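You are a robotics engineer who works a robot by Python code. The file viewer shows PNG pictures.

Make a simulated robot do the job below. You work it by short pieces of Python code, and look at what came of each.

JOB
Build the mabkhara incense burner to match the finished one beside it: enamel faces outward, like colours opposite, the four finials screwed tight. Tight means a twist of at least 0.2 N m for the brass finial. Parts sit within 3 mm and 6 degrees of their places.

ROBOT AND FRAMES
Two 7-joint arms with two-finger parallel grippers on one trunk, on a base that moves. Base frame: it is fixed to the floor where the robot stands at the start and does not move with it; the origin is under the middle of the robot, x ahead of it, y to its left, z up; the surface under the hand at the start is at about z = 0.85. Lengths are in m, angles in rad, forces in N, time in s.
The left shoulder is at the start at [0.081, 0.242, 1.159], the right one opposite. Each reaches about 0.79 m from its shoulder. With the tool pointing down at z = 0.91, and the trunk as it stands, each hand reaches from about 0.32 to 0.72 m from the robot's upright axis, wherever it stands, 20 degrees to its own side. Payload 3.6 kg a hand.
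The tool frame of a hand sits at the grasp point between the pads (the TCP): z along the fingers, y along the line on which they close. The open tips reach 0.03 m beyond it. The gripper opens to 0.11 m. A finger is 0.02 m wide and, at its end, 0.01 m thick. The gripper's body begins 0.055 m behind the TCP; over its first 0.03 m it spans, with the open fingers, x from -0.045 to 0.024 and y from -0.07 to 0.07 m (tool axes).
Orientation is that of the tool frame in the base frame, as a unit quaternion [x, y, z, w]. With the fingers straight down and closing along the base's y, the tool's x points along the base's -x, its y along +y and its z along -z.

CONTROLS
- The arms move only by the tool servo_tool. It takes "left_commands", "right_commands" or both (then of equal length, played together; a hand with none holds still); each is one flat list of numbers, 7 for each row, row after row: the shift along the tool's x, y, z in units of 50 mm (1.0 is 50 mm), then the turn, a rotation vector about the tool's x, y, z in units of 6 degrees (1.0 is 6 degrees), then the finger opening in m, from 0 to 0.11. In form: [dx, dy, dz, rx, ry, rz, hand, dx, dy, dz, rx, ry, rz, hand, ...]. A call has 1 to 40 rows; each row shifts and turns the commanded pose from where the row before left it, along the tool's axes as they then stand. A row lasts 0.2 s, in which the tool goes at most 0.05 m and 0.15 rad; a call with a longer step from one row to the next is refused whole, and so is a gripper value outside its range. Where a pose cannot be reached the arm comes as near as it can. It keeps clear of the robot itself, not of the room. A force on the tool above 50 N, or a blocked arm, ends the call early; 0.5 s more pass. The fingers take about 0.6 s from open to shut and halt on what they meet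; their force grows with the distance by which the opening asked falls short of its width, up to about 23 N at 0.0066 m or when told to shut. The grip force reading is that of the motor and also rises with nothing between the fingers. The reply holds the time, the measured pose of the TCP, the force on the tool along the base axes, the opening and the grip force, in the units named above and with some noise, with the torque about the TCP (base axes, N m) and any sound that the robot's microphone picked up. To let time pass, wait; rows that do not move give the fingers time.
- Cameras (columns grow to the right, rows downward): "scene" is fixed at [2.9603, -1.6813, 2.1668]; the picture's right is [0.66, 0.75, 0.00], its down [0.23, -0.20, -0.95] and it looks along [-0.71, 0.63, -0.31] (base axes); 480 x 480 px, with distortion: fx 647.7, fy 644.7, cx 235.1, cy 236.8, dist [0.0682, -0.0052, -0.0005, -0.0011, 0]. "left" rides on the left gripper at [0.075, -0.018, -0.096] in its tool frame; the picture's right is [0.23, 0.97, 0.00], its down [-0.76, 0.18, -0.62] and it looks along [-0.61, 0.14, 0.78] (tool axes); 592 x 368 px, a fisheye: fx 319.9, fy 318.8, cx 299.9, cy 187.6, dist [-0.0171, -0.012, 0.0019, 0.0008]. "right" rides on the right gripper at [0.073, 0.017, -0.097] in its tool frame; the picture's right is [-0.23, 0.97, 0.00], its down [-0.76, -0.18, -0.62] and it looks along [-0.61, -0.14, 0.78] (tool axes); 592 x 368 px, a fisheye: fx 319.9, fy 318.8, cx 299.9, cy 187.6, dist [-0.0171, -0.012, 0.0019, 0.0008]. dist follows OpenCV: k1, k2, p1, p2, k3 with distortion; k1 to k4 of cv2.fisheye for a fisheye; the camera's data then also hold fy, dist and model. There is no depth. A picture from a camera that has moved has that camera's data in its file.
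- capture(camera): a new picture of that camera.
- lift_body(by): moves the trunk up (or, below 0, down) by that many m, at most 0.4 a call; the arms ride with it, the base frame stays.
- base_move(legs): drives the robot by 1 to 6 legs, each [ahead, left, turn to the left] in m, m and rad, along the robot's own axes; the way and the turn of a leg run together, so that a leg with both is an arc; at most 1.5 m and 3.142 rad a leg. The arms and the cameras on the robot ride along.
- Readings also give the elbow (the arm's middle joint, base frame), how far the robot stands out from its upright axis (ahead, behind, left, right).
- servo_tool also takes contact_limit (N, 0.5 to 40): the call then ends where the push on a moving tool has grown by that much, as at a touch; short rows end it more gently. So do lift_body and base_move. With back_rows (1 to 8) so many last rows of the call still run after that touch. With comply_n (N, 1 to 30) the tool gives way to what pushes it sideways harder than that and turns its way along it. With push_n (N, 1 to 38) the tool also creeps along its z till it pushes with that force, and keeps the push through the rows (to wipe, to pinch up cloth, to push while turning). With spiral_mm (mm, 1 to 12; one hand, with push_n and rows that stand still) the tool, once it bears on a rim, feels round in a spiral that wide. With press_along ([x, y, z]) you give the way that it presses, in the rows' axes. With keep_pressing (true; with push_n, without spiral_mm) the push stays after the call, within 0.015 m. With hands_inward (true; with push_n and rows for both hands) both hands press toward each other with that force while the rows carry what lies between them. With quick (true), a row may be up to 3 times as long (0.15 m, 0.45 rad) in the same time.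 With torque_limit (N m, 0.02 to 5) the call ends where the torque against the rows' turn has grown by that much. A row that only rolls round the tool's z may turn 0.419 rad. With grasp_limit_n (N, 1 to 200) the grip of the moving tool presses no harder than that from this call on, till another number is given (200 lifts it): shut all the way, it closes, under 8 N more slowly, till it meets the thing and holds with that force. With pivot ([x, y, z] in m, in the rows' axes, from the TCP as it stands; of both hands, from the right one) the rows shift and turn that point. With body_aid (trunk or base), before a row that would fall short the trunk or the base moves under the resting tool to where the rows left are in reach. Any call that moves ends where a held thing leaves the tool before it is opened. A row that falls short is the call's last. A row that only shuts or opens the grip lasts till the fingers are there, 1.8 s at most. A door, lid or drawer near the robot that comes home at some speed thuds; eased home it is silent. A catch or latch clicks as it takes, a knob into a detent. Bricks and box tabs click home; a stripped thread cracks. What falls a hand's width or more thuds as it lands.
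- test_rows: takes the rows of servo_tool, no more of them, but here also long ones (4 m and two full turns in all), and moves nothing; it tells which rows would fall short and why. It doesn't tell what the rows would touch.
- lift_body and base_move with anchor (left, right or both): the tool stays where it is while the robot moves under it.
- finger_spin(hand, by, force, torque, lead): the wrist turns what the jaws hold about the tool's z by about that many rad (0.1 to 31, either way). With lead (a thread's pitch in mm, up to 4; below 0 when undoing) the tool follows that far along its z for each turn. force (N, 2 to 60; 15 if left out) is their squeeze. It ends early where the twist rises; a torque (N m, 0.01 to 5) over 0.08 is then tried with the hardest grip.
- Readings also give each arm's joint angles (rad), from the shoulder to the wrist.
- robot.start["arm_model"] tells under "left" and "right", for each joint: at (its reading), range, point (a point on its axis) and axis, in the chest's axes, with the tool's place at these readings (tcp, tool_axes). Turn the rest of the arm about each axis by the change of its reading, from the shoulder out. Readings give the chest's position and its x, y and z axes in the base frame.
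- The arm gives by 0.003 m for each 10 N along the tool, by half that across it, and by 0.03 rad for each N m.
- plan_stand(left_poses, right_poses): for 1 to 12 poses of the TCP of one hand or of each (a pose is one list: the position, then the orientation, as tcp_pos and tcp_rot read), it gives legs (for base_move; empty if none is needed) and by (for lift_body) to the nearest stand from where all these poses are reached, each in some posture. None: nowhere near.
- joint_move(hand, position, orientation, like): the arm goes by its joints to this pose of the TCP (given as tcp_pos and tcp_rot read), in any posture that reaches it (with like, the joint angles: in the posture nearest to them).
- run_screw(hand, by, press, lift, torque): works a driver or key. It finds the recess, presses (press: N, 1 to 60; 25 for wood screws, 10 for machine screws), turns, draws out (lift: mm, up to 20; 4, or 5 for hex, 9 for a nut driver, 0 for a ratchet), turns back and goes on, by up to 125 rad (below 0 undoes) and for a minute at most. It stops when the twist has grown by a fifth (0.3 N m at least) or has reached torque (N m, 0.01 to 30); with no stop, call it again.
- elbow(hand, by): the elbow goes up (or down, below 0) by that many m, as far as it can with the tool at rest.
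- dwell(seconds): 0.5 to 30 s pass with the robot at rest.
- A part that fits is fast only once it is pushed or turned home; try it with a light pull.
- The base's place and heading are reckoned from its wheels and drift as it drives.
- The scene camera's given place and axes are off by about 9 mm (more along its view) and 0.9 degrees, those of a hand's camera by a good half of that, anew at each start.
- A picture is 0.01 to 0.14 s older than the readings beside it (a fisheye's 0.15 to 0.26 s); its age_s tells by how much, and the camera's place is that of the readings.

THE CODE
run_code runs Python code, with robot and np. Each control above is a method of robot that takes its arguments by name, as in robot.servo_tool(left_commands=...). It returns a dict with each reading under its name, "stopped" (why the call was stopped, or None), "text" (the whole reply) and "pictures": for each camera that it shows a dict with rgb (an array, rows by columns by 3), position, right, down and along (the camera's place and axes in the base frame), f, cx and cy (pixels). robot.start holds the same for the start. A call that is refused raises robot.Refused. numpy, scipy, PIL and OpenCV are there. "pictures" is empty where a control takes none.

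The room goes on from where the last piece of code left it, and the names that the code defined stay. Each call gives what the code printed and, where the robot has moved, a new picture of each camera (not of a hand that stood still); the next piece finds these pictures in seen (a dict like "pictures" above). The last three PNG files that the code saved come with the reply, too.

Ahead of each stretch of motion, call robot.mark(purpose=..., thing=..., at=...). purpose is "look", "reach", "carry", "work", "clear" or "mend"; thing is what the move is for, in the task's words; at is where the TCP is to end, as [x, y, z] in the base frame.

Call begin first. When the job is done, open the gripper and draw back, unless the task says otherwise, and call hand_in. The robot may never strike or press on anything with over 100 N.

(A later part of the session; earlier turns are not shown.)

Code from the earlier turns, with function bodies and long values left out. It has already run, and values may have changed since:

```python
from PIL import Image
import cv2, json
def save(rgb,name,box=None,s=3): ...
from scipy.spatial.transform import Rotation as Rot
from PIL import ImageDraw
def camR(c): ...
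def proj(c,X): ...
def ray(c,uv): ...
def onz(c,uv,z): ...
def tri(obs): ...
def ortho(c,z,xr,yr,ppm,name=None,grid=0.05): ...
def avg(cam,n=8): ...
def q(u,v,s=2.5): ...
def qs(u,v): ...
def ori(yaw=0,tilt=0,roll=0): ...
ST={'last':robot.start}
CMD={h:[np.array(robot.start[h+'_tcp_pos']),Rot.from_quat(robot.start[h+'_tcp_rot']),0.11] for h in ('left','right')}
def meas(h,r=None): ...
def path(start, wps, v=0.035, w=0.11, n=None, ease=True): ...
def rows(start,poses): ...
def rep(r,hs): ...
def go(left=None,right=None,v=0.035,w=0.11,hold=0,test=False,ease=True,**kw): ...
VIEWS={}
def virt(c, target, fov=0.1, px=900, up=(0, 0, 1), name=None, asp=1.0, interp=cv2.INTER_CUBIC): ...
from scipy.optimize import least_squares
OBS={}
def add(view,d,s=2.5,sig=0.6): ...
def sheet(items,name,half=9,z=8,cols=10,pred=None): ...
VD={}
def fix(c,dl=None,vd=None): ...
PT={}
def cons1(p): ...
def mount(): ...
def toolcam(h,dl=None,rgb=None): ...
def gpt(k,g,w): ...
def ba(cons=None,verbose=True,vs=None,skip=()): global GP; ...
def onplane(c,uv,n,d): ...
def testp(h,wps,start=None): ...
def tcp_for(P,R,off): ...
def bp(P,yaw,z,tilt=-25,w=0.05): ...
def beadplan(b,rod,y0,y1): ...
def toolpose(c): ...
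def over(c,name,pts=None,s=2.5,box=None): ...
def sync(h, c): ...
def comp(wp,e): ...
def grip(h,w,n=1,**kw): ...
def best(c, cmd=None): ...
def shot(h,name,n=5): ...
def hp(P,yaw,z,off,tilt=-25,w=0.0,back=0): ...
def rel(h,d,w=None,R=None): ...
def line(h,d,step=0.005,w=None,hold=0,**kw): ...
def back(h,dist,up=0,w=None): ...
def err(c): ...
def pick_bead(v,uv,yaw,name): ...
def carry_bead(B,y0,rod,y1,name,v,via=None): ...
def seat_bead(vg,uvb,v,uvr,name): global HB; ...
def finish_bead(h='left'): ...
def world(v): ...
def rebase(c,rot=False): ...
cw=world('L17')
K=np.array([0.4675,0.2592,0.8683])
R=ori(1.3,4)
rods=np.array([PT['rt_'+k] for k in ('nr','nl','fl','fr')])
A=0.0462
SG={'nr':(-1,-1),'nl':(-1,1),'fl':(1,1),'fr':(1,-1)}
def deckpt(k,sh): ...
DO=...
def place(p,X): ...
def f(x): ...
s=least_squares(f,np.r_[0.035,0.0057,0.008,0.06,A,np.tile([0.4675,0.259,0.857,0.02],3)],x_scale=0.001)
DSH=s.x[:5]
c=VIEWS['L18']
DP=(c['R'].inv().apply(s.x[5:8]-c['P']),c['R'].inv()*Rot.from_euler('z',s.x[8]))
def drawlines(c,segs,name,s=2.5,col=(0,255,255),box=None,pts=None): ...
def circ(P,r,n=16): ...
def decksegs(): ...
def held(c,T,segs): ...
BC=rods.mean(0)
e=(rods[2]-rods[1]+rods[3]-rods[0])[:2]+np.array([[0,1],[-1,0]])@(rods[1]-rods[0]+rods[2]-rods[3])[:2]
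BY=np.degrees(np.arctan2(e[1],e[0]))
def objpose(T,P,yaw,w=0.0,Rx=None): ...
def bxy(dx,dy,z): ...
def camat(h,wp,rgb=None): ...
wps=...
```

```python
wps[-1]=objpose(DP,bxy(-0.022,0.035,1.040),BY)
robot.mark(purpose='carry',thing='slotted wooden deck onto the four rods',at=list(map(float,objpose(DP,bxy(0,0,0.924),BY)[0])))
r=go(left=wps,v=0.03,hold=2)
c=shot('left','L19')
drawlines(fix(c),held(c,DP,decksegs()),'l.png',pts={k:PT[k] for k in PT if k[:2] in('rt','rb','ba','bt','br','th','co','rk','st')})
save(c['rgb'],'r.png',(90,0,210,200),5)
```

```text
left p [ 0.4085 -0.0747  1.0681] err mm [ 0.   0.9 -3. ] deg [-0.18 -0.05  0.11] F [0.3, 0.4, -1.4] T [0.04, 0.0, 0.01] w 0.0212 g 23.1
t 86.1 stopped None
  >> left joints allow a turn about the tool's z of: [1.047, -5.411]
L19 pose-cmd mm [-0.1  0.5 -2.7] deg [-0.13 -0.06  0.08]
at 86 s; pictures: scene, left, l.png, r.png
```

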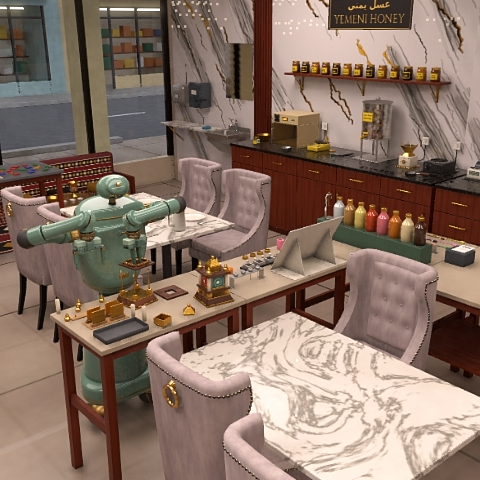

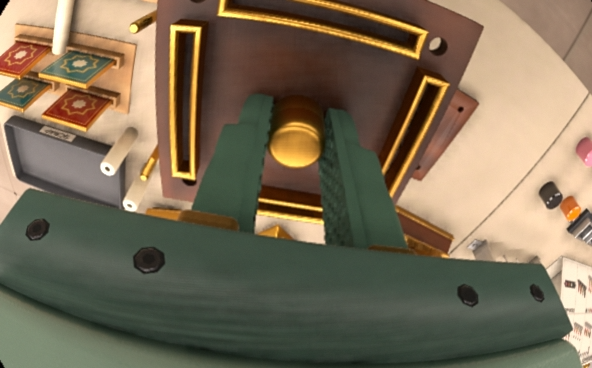

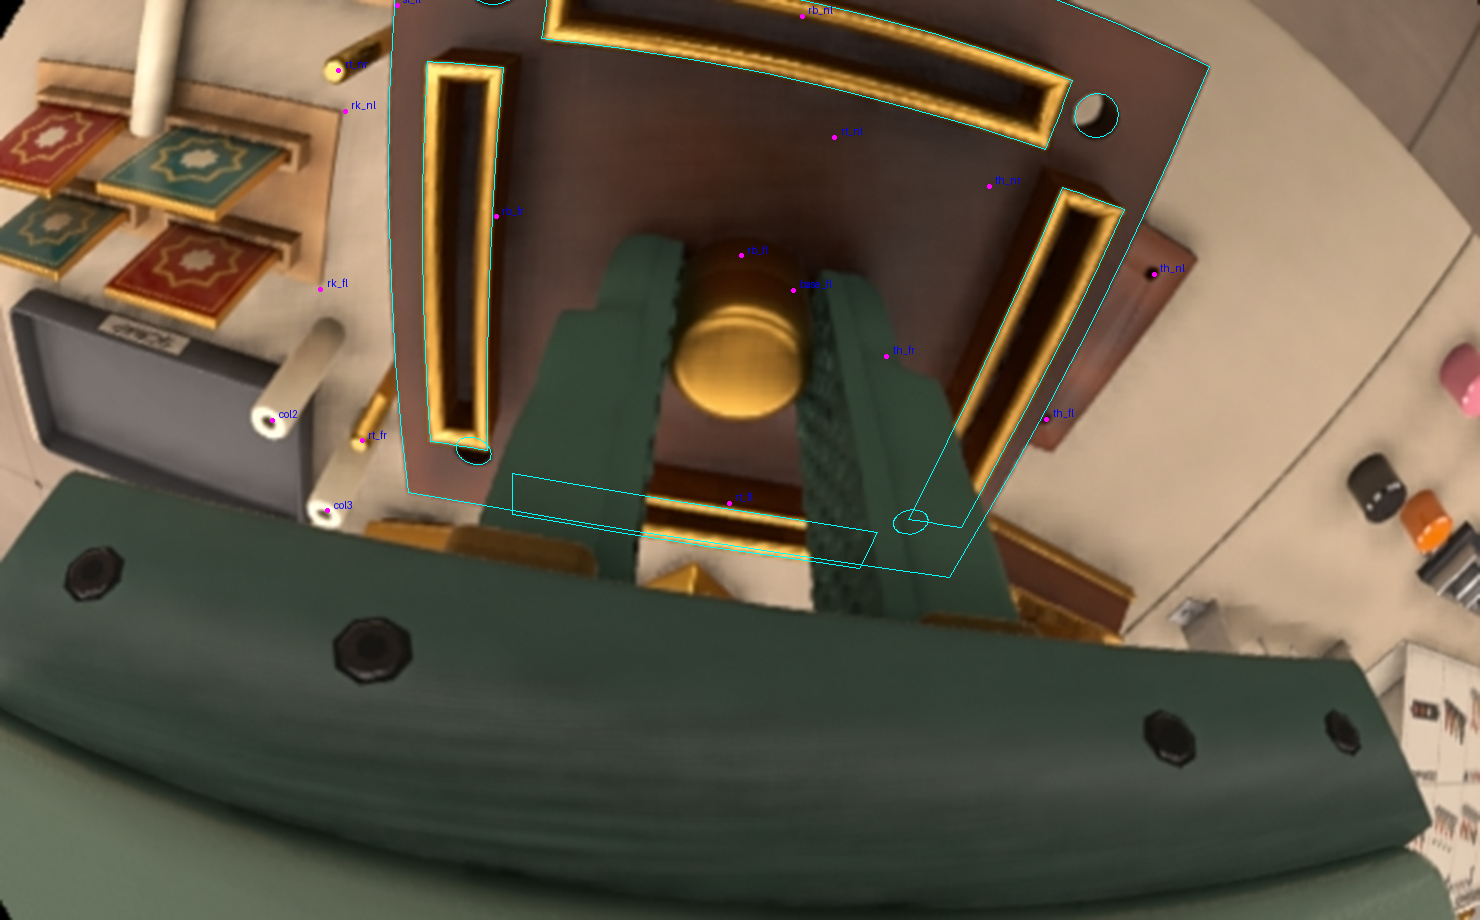

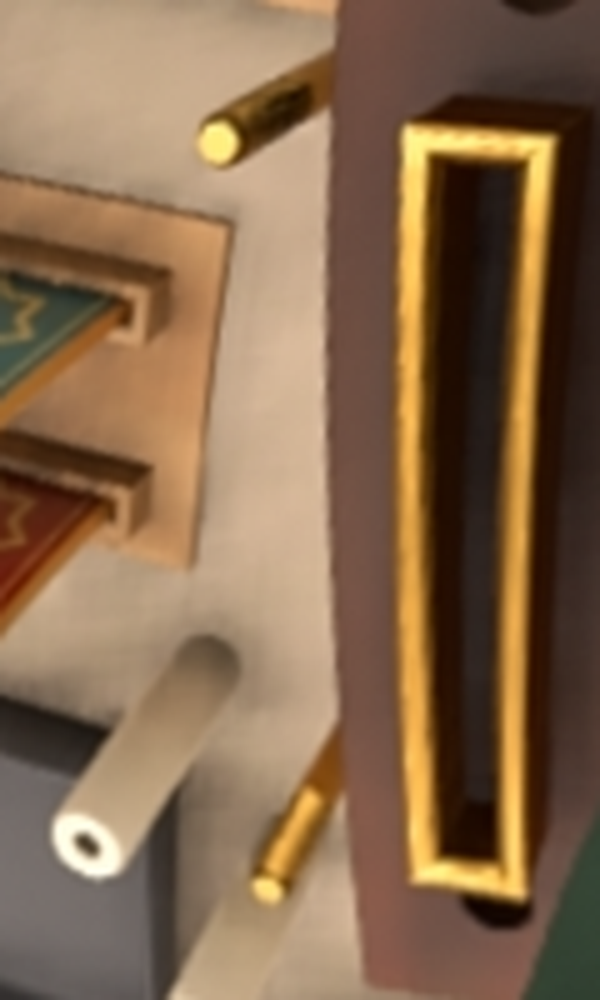

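```python
def qc(u,v,box,s): return np.array([box[0]+(u+.5)/s-.5,box[1]+(v+.5)/s-.5])
OBS[('L19','rt_nr')]=(qc(217,143,(90,0),5),0.3); OBS[('L19','rt_fr')]=(qc(268,888,(90,0),5),0.3)
OBS[('L19','col2')]=(qc(87,845,(90,0),5),0.6)
add('L19',dict(th_nl=(1151,273),rk_nl=(342,111),col3=(324,513)))
def locate(v,pts=None,sp=0.0015,sr=0.002):
    # pose of one view against the known points
    c=VIEWS[v]; ks=[k for vv,k in OBS if vv==v and k in PT and (pts is None or k in pts)]
    X=np.array([PT[k] for k in ks]); uv=np.array([OBS[(v,k)][0] for k in ks]); sg=np.array([OBS[(v,k)][1] for k in ks])
    s=least_squares(lambda x:np.r_[((proj(fix(c,None,x),X)-uv)/sg[:,None]).ravel(),x[:3]/sp,x[3:]/sr],np.zeros(6),x_scale=0.001)
    VD[v]=s.x; print(v,np.round(s.x[:3]*1e3,2),np.round(np.degrees(s.x[3:]),2),{k:tuple(np.round(e,1).tolist()) for k,e in zip(ks,proj(fix(c,None,s.x),X)-uv)})
    return world(v)
for pts in (['rt_nr','rt_fr'],None):
    cw=locate('L19',pts); Pd=cw['P']+cw['R'].apply(DP[0]); Rd=cw['R']*DP[1]
    print(Pd,np.degrees(Rd.as_rotvec()),'to go',BC-Pd)
```

```text
L19 [ 0.09  0.43 -1.29] [ 0.01  0.01 -0.02] {'rt_nr': (0.1, 0.0), 'rt_fr': (-0.0, -0.0)}
[ 0.4089 -0.0747  1.036 ] [-0.1176 -0.0431  8.26  ] to go [ 0.0268 -0.0324 -0.0182]
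L19 [ 0.04  0.09 -0.93] [0.17 0.04 0.03] {'rt_nr': (0.0, 0.1), 'rt_fr': (-0.2, -0.2), 'col2': (0.4, -0.2), 'th_nl': (0.6, 0.4), 'rk_nl': (-0.1, 0.5), 'col3': (0.5, -0.2)}
[ 0.4087 -0.0746  1.0364] [ 0.0447 -0.0208  8.304 ] to go [ 0.0269 -0.0324 -0.0186]
at 86 s; pictures: none, as the robot has not moved
```

```python
rebase(cw,True)
r=go(left=[objpose(DP,[BC[0],BC[1],1.0303],BY)],v=0.015,hold=2)
c=shot('left','L20')
drawlines(fix(c),held(c,DP,decksegs()),'l.png',pts={k:PT[k] for k in PT if k[:2] in('rt','th','co','rk','st')})
save(c['rgb'],'r.png',(410,20,470,80),12)
```

```text
left p [ 0.4362 -0.109   1.0618] err mm [ 1.  -1.9  0.4] deg [-0.06 -0.04  0.  ] F [-0.1, -0.5, -1.2] T [-0.02, 0.01, -0.03] w 0.0212 g 23.2
t 87.4 stopped None
  >> left joints allow a turn about the tool's z of: [0.873, -5.411]
L20 pose-cmd mm [ 0.8 -1.3  0.7] deg [-0.03 -0.07 -0.02]
at 87 s; pictures: scene, left, l.png, r.png
```

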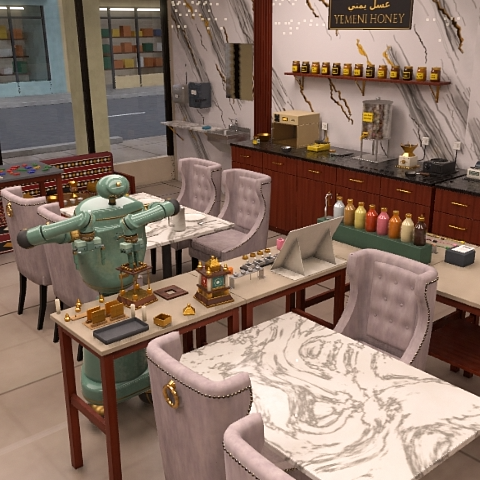

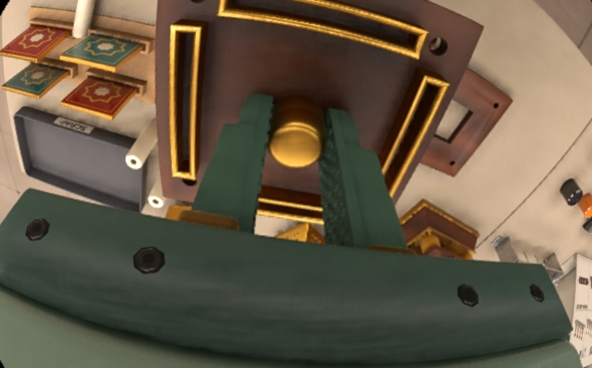

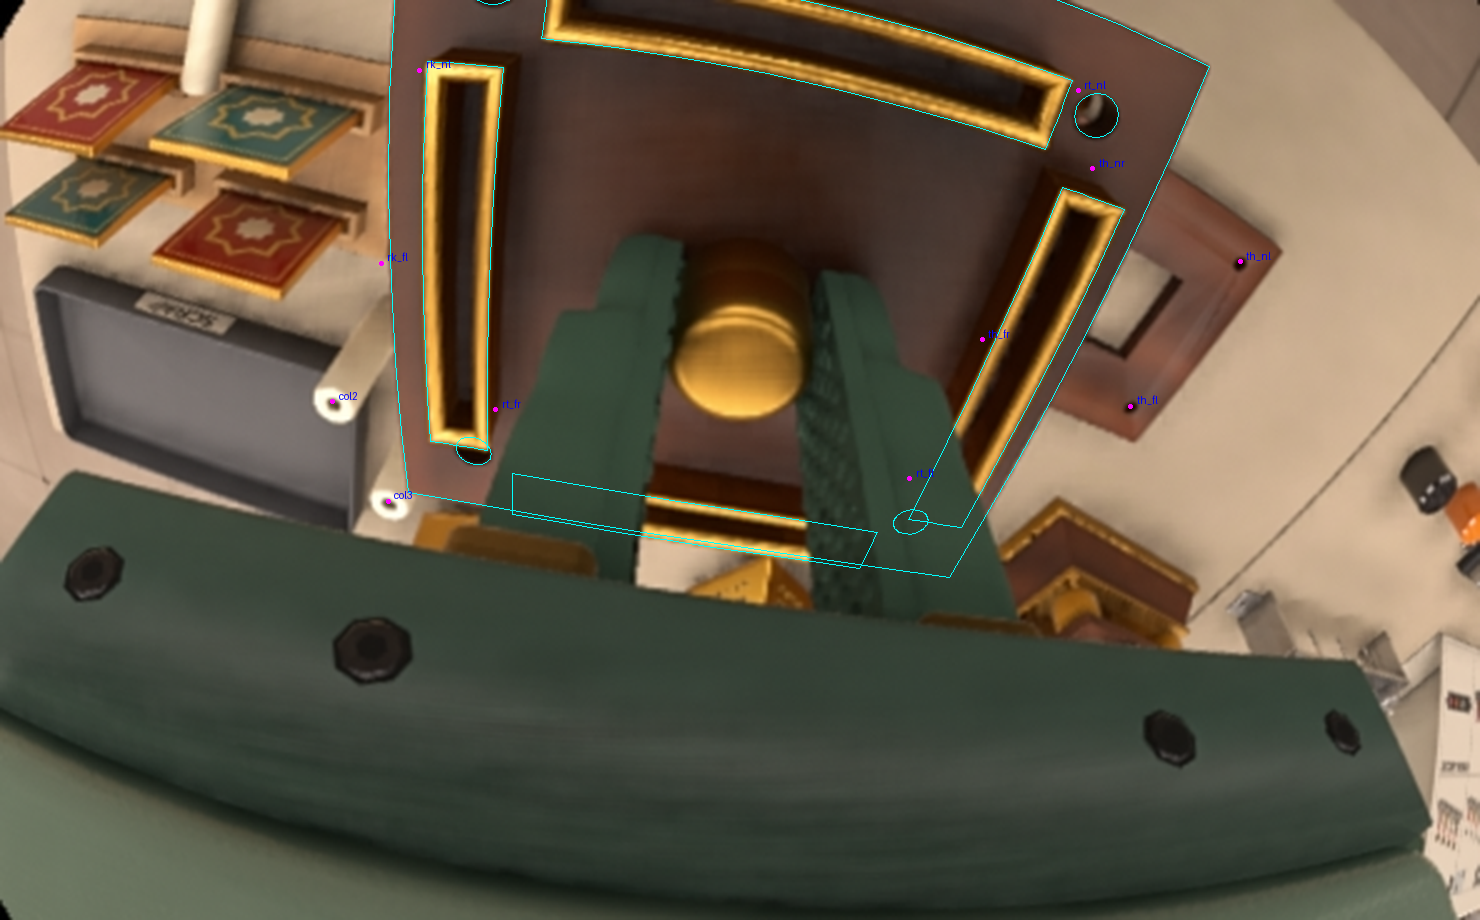

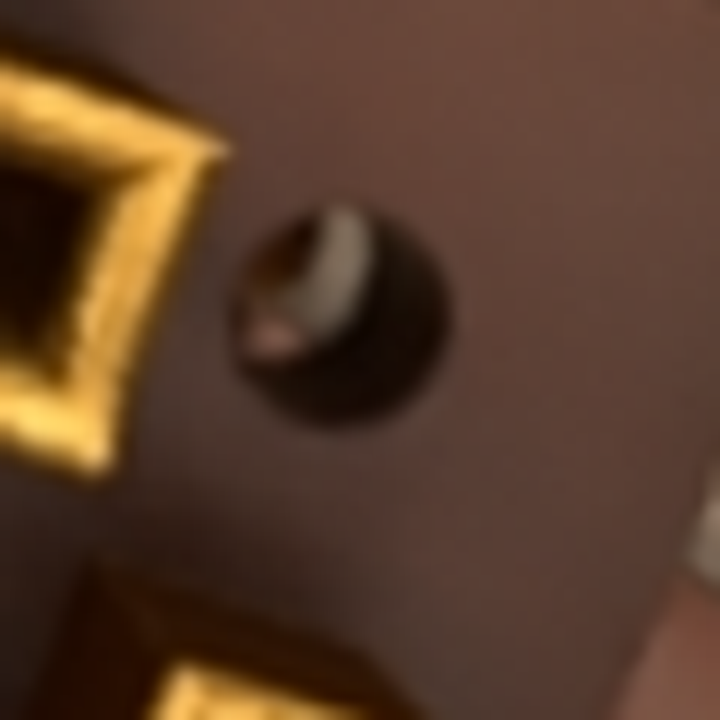

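```python
def blob(v,uv,r=4,dark=True):
    g=cv2.cvtColor(VIEWS[v]['rgb'],cv2.COLOR_RGB2GRAY).astype(np.float32); uv=np.array(uv,float); z=6
    for _ in range(3):
        n=int(2*r*z)+1; M=np.array([[1/z,0,uv[0]-r],[0,1/z,uv[1]-r]]); p=cv2.warpAffine(g,M,(n,n),flags=cv2.INTER_CUBIC|cv2.WARP_INVERSE_MAP)
        if not dark: p=-p
        yy,xx=np.mgrid[:n,:n]/z-r; rr=np.hypot(xx,yy); bg=np.median(p[(rr>r*0.8)&(rr<=r)]); mn=p[rr<r*0.7].min()
        w=np.clip((bg-p)/(bg-mn)-0.35,0,0.3)*(rr<r); uv=uv+np.array([(w*xx).sum(),(w*yy).sum()])/w.sum()
    return uv
for v,d in (('L19',dict(th_nl=(1151,273),col2=(268,422),col3=(324,513))),('L20',dict(th_nl=(1239,263),th_fl=(1131,407),col2=(333,403),col3=(389,503)))):
    for k,u in d.items(): OBS[(v,k)]=(blob(v,q(*u),4.5),0.4)
OBS[('L20','rt_nl')]=(np.array([429.8,38.0]),0.8)
for v in ('L19','L20'):
    cw=locate(v); Pd=cw['P']+cw['R'].apply(DP[0]); Rd=cw['R']*DP[1]
    print(Pd,np.degrees(Rd.as_rotvec()),'to go',BC-Pd)
```

```text
L19 [ 0.15 -0.03 -0.8 ] [0.23 0.09 0.03] {'rt_nr': (0.0, 0.0), 'rt_fr': (-0.3, -0.1), 'col2': (0.3, 0.1), 'th_nl': (0.3, 0.3), 'rk_nl': (-0.3, 0.6), 'col3': (0.4, -0.5)}
[ 0.4087 -0.0746  1.0365] [0.1055 0.0228 8.3081] to go [ 0.0269 -0.0324 -0.0187]
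L20 [-1.01 -0.02 -0.01] [-0.01  0.04 -0.05] {'th_nl': (-0.0, -0.2), 'th_fl': (-0.0, 0.2), 'col2': (-0.2, 0.0), 'col3': (0.1, -0.2), 'rt_nl': (0.2, 0.1)}
[ 0.4354 -0.1085  1.0309] [-0.0442 -0.0344  8.1289] to go [ 0.0002  0.0014 -0.0131]
at 87 s; pictures: none, as the robot has not moved
```

```python
def lines(h,ds,hold=0,**kw):
    ps=[];p=CMD[h][0].copy()
    for d in ds: p=p+np.array(d,float); ps.append((p,CMD[h][1],CMD[h][2]))
    ps+=[ps[-1]]*hold
    r=robot.servo_tool(**{h+'_commands':rows(CMD[h],ps)},**kw); ST['last']=r; CMD[h]=list(ps[-1]); rep(r,[h])
    if r['stopped']: CMD[h][0]=meas(h,r)[0]
    return r
r=lines('left',[[0.0002,0.0011,-0.001],[0,0,-0.002],[0,0,-0.002],[0,0,-0.003],[0,0,-0.004],[0,0,-0.005],[0,0,-0.005]],contact_limit=4,hold=1)
c=shot('left','L21'); print(c['P']+c['R'].apply(DP[0]))
drawlines(fix(c),held(c,DP,decksegs()),'l.png',pts={k:PT[k] for k in PT if k[:2] in('rt','th','co','rk','st')})
```

```text
left p [ 0.4364 -0.1086  1.0574] err mm [ 1.  -2.6 18. ] deg [ 0.05  0.2  -0.11] F [-2.5, -0.6, -2.5] T [0.06, 0.11, -0.07] w 0.0212 g 22.7
t 89.0 stopped stopped in row 5 (left hand): the force on the tool changed by as much as was asked; the commanded pose now lies on the row's line, as far along as the tool got
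  >> left joints allow a turn about the tool's z of: [0.873, -5.411] | stopped in row 5 (left hand): the force on the tool changed by as much as was asked; the commanded pose now lies on the row's line, as far along as the tool got
L21 pose-cmd mm [-0.1  1.   0.5] deg [ 0.08  0.2  -0.08]
[ 0.4366 -0.1075  1.0268]
at 89 s; pictures: scene, left, l.png
```

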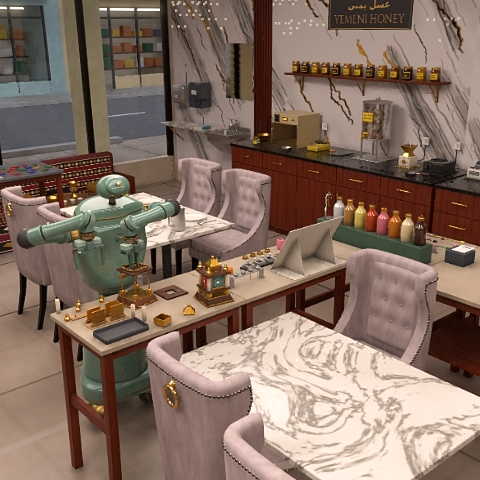

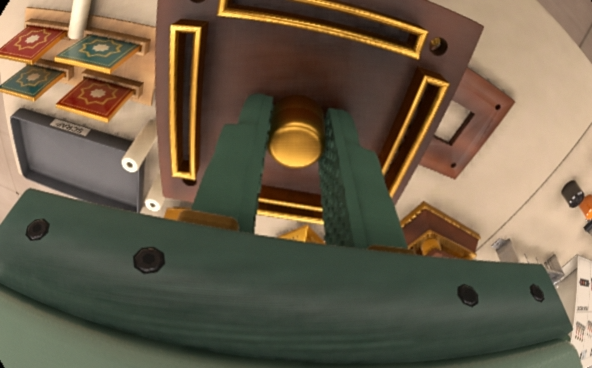

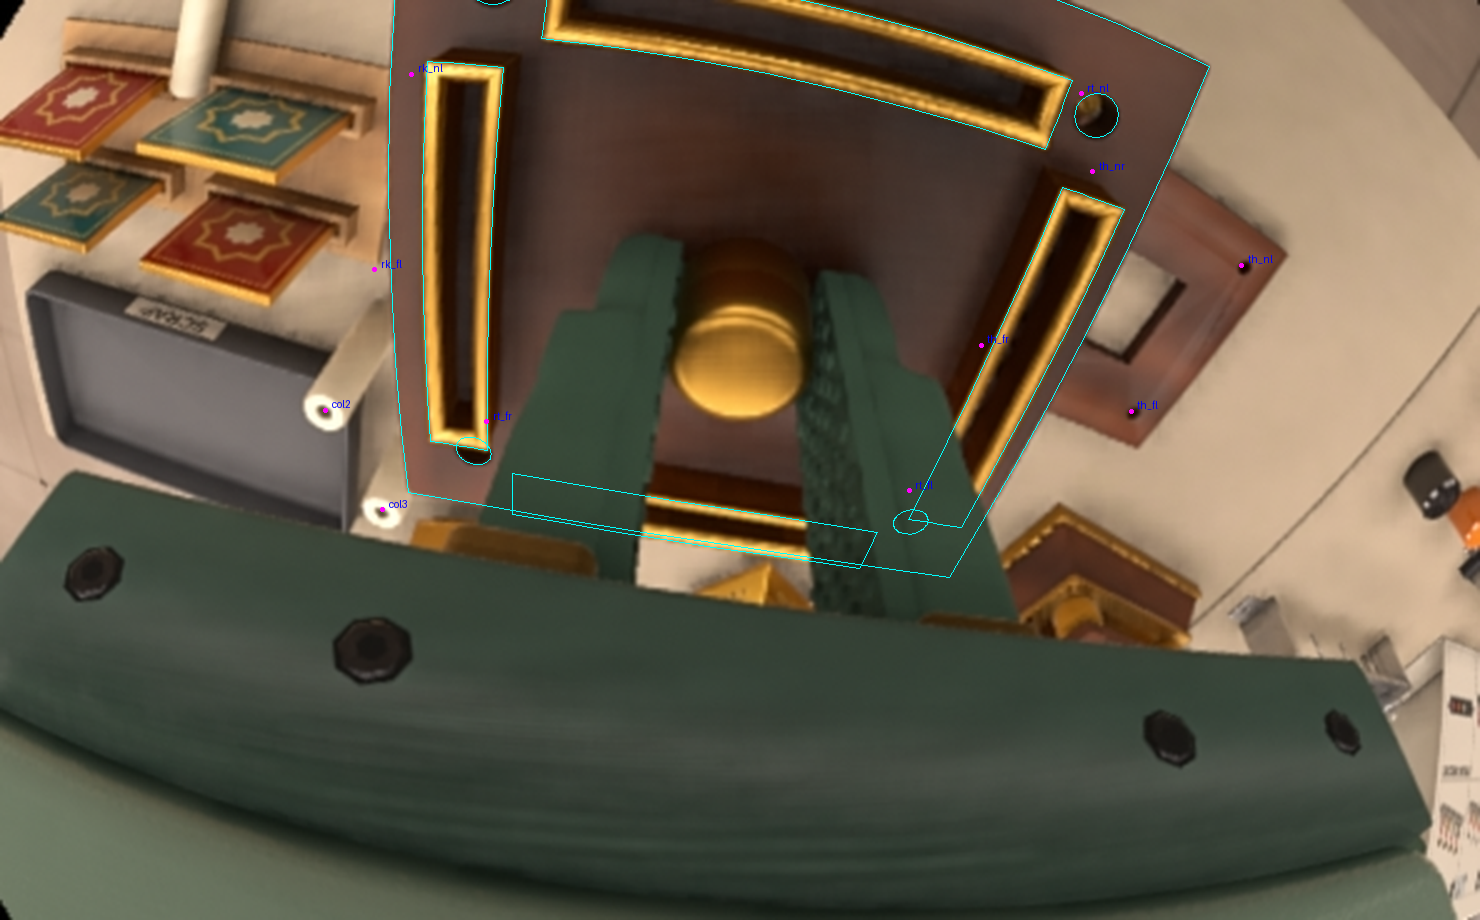

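```python
for k,u in dict(th_nl=(1244,267),th_fl=(1133,412),col2=(324,411),col3=(381,511)).items(): OBS[('L21',k)]=(blob('L21',q(*u),4.5),0.4)
cw=locate('L21'); Pd=cw['P']+cw['R'].apply(DP[0]); Rd=cw['R']*DP[1]
print(Pd,np.degrees(Rd.as_rotvec()),'to go',BC-Pd)
c=VIEWS['L21']; b=np.clip(c['rgb'].astype(float)*2,0,255).astype(np.uint8); cw['rgb']=b
segs=held(cw,DP,[circ(deckpt('h_nl',DSH),0.0038),circ(deckpt('h_nl',DSH)-[0,0,0.008],0.0038)])+[circ(PT['rt_nl'],0.0028)]
drawlines(cw,segs,'r.png',s=12,box=(410*12,20*12,470*12,80*12))
r=robot.dwell(seconds=0.5); rep(r,['left']); ST['last']=r
```

```text
L21 [ 0.33 -0.   -1.74] [-0.03  0.01  0.03] {'th_nl': (-0.2, -0.2), 'th_fl': (0.0, 0.2), 'col2': (0.0, 0.1), 'col3': (0.1, -0.2)}
[ 0.4369 -0.1075  1.0251] [0.0703 0.2077 8.1456] to go [-0.0013  0.0004 -0.0073]
left p [ 0.4364 -0.1086  1.0576] err mm [0.  0.  0.2] deg [ 0.05  0.2  -0.11] F [-2.2, 0.1, -2.5] T [0.1, 0.1, 0.0] w 0.0212 g 23.0
t 89.5 stopped None
at 89 s; pictures: scene, r.png
```

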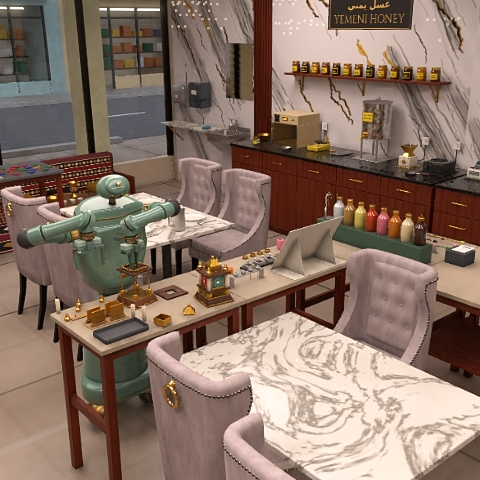

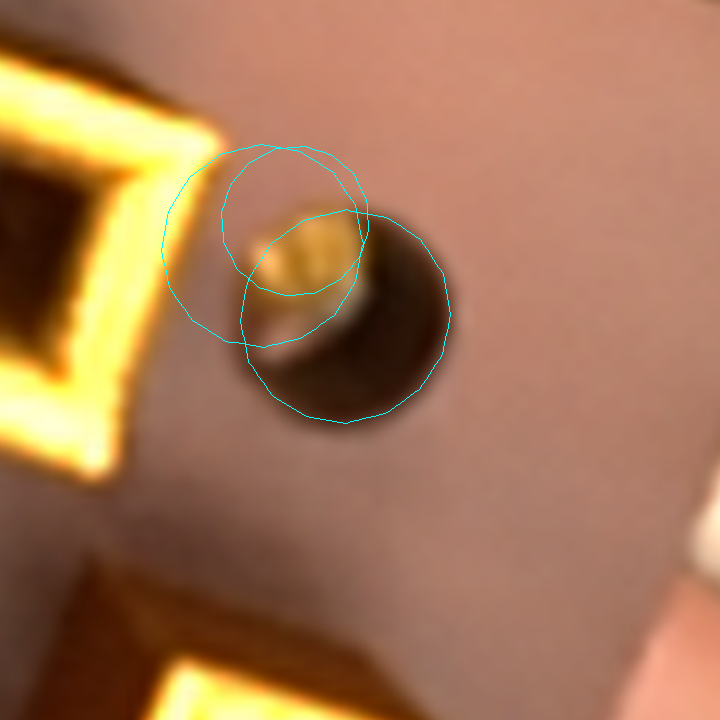

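```python
r=lines('left',[[-0.0013,0.0004,0],[0,0,-0.002],[0,0,-0.003],[0,0,-0.004],[0,0,-0.005],[0,0,-0.005]],contact_limit=6,hold=1)
p,R=meas('left'); z=(p+R.apply(DP[0]))[2]; print(z)
if not r['stopped'] and z<1.012:
    r=line('left',[0,0,0.9225-z],step=0.006,contact_limit=7,comply_n=2)
    p,R=meas('left'); z=(p+R.apply(DP[0]))[2]; print(z)
c=shot('left','L22')
drawlines(fix(c),held(c,DP,decksegs()),'l.png',pts={k:PT[k] for k in PT if k[:2] in('rt','th','co','rk','st')})
```

```text
left p [ 0.4352 -0.1085  1.0383] err mm [ 0.1 -0.3 -0.1] deg [ 0.06 -0.03  0.01] F [0.6, -1.2, -1.6] T [-0.01, -0.02, 0.01] w 0.0212 g 22.7
t 91.3 stopped None
  >> left joints allow a turn about the tool's z of: [0.873, -5.411]
1.0072428257363022
left p [ 0.4347 -0.1072  0.9547] err mm [-0.4  1.   1. ] deg [ 0.06 -0.03  0.01] F [-0.1, -0.1, -1.2] T [-0.05, -0.01, -0.01] w 0.0212 g 23.0
t 94.9 stopped None
  >> left joints allow a turn about the tool's z of: [1.047, -5.411]
0.9236428257363023
L22 pose-cmd mm [-0.7  0.8  1.1] deg [-0.01 -0.05 -0.03]
at 95 s; pictures: scene, left, l.png
```

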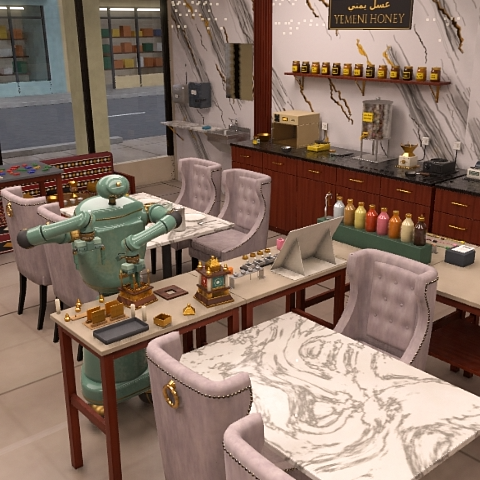

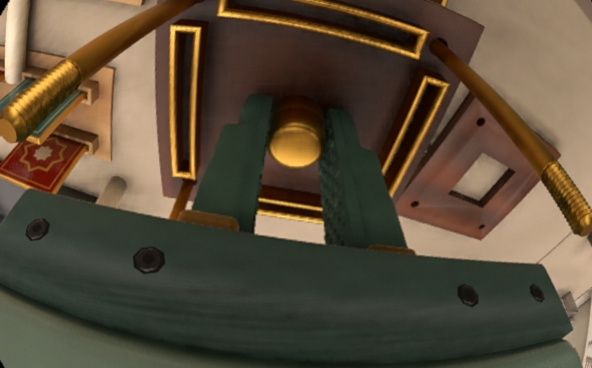

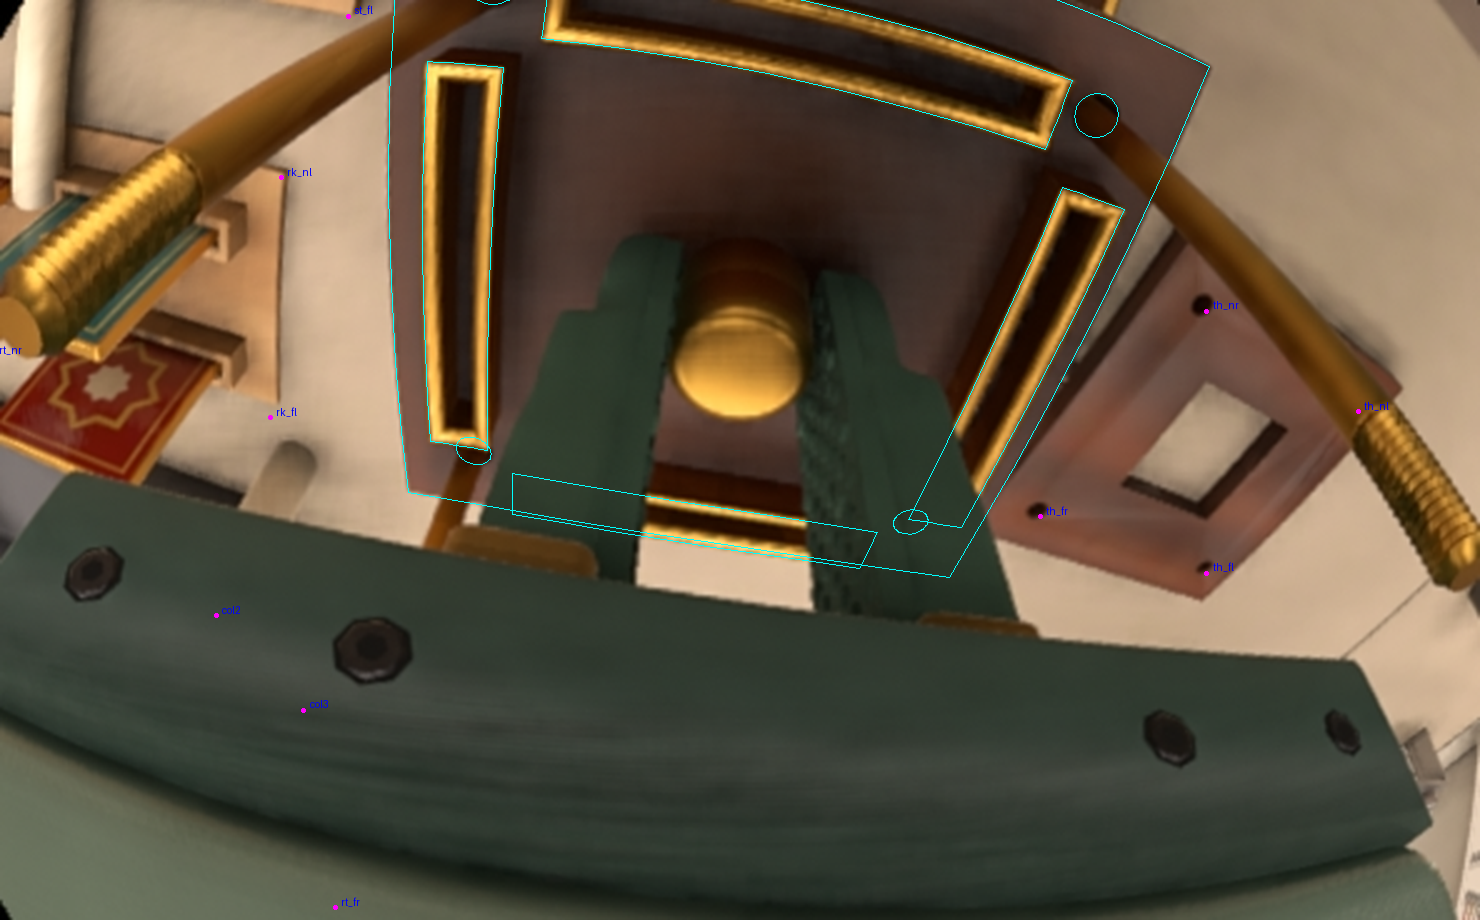

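```python
r=line('left',[0,0,-0.005],step=0.0025,contact_limit=4,hold=1)
p,R=meas('left'); print(p+R.apply(DP[0]))
for nm,ob in {'lying near':(('L5',(1100,322)),('L7',(1311,428)),('R0',(570,378)),('R1',(752,66)),('L2',(121,180))),'lying far':(('L5',(1152,192)),('L7',(1385,226)),('R0',(600,474)),('R1',(802,191)),('L21',(193,90)))}.items():
    print(nm,*tri([(world(v),q(*u)) for v,u in ob]))
print('col1',onz(world('R0'),q(252,292),0.920), onz(world('R1'),q(311,0),0.92))
virt(world('L7'),(0.46,-0.33,0.86),0.16,900,name='l.png',asp=0.7)
virt(world('R1'),(0.47,-0.33,0.86),0.16,900,name='r.png',asp=0.9,up=(1,0,0))
```

```text
left p [ 0.4344 -0.1067  0.9547] err mm [-0.7  1.5  6. ] deg [ 0.06 -0.03  0.01] F [0.1, -0.3, -1.7] T [-0.05, 0.04, 0.04] w 0.0212 g 23.0
t 95.8 stopped stopped in row 2 (left hand): the force on the tool changed by as much as was asked; the commanded pose now lies on the row's line, as far along as the tool got
  >> left joints allow a turn about the tool's z of: [1.047, -5.411] | stopped in row 2 (left hand): the force on the tool changed by as much as was asked; the commanded pose now lies on the row's line, as far along as the tool got
[ 0.4348 -0.1066  0.9236]
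lying near [ 0.4278 -0.3275  0.8592] [array([-0.9,  0. ]), array([2.2, 0.3]), array([ 0.2, -0.2]), array([-0.8, -0.2]), array([0.4, 0.5])]
lying far [ 0.4951 -0.3311  0.8625] [array([-0.5, -1.7]), array([0.3, 0.1]), array([ 0.4, -1.1]), array([0.4, 1.1]), array([-1.4, -1.5])]
col1 [ 0.3007 -0.4551  0.92  ] [ 0.3015 -0.4543  0.92  ]
at 96 s; pictures: scene, l.png, r.png
```

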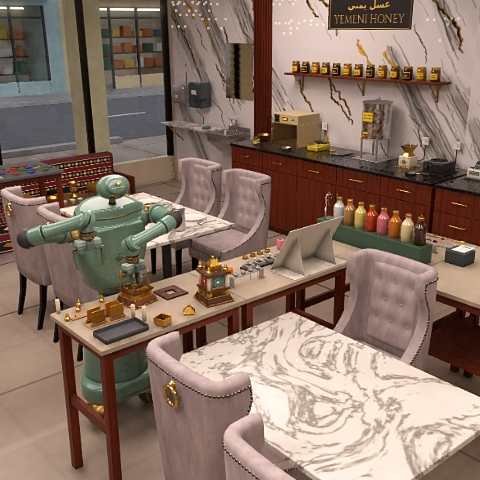

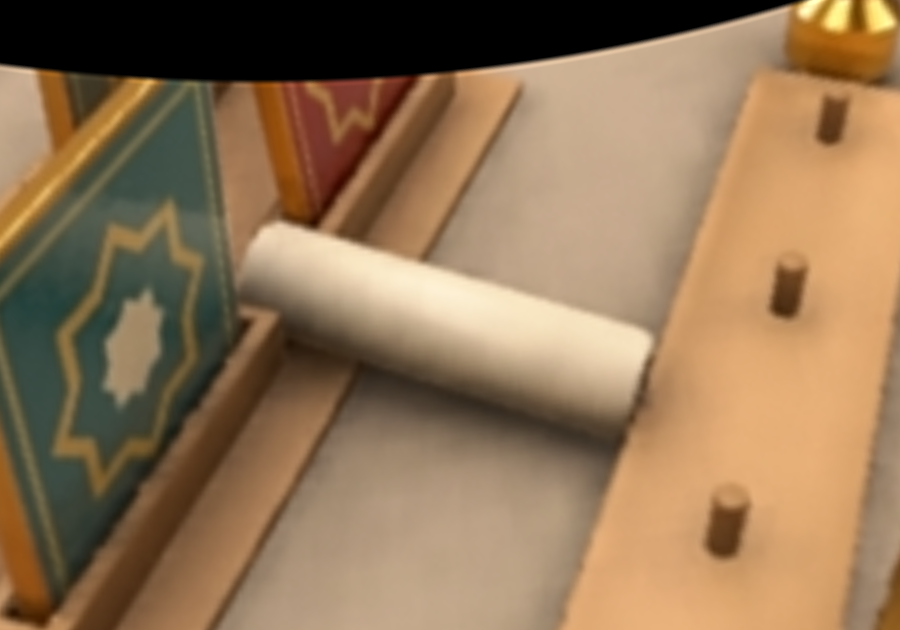

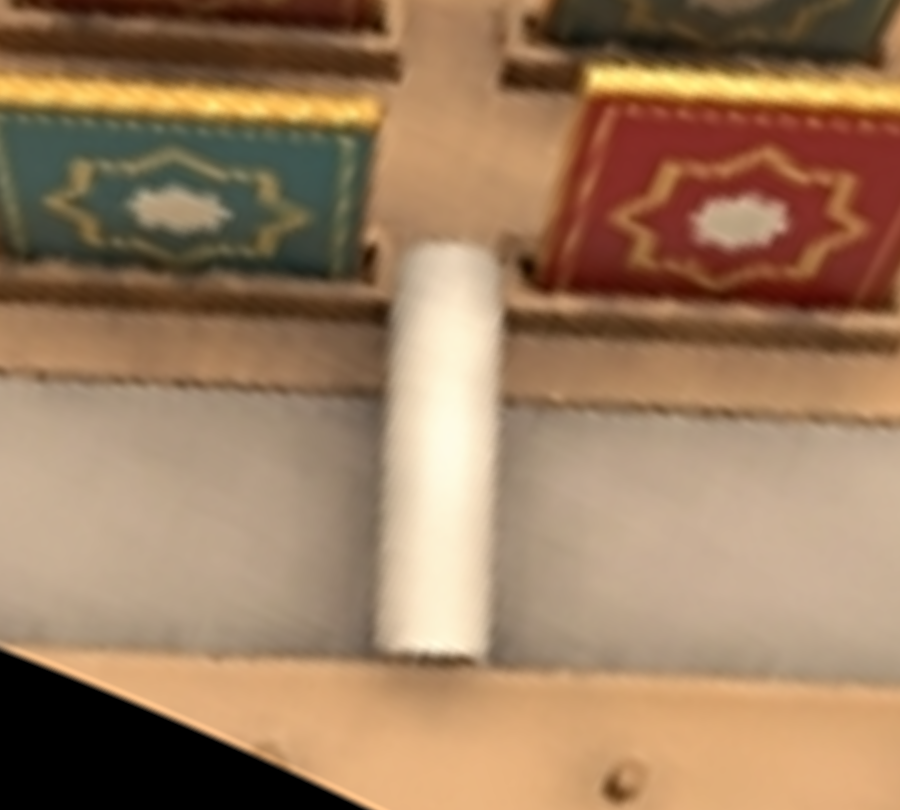

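```python
CO=np.array([0,0,0.005])
def cp(P,yaw,z,tilt=-15,w=0.042,off=None):
    R=ori(yaw,tilt); return (np.array([P[0],P[1],z])-R.apply(CO if off is None else off),R,w)
robot.mark(purpose='clear',thing='slotted wooden deck',at=[0.45,0.20,1.09])
r=grip('left',0.038)
LA=[rel('left',[0,0,0.085]),([0.44,-0.05,1.085],ori(8,0),0.05),([0.45,0.20,1.09],ori(5,-8),0.06)]
RA=[([0.50,-0.33,1.09],ori(-60,-3),0.07),([0.60,-0.25,1.03],ori(-105,-12),0.045),cp(PT['col3'],-120,0.975)]
r=go(left=LA,right=RA,test=True)
if 'short' not in r['text']:
    robot.mark(purpose='reach',thing='first white column',at=list(map(float,cp(PT['col3'],-120,0.92)[0])))
    r=go(left=LA,right=RA,w=0.125,hold=1)
    c=shot('right','R2'); over(c,'r.png')
    c=shot('left','L23'); over(c,'l.png')
```

```text
left p [ 0.4344 -0.1054  0.9539] err mm [ 0.   1.3 -0.8] deg [-0.07  0.07  0.  ] F [-0.5, 0.0, 0.4] T [0.0, 0.03, -0.04] w 0.0378 g 0.0
t 96.4 stopped None
  >> left joints allow a turn about the tool's z of: [1.047, -5.411]
19 every row is in reach
left p [0.4506 0.1985 1.0906] err mm [ 0.6 -1.5  0.6] deg [0.   0.15 0.06] F [-0.4, 0.8, 0.3] T [-0.02, 0.0, -0.02] w 0.0594 g 0.0
right p [ 0.6442 -0.2017  0.9811] err mm [-0.2  0.   1.3] deg [ 0.17 -0.19  0.31] F [-0.6, -0.5, 0.2] T [-0.01, -0.02, -0.02] w 0.0419 g 0.1
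t 101.6 stopped None
  >> left joints allow a turn about the tool's z of: [0.175, -6.109] | right joints allow a turn about the tool's z of: [4.189, -1.92]
R2 pose-cmd mm [-0.3  0.7  1.3] deg [ 0.21 -0.2   0.25]
L23 pose-cmd mm [ 0.6 -0.9 -0.3] deg [ 0.01  0.17 -0.  ]
at 102 s; pictures: scene, right, left, r.png, l.png
```

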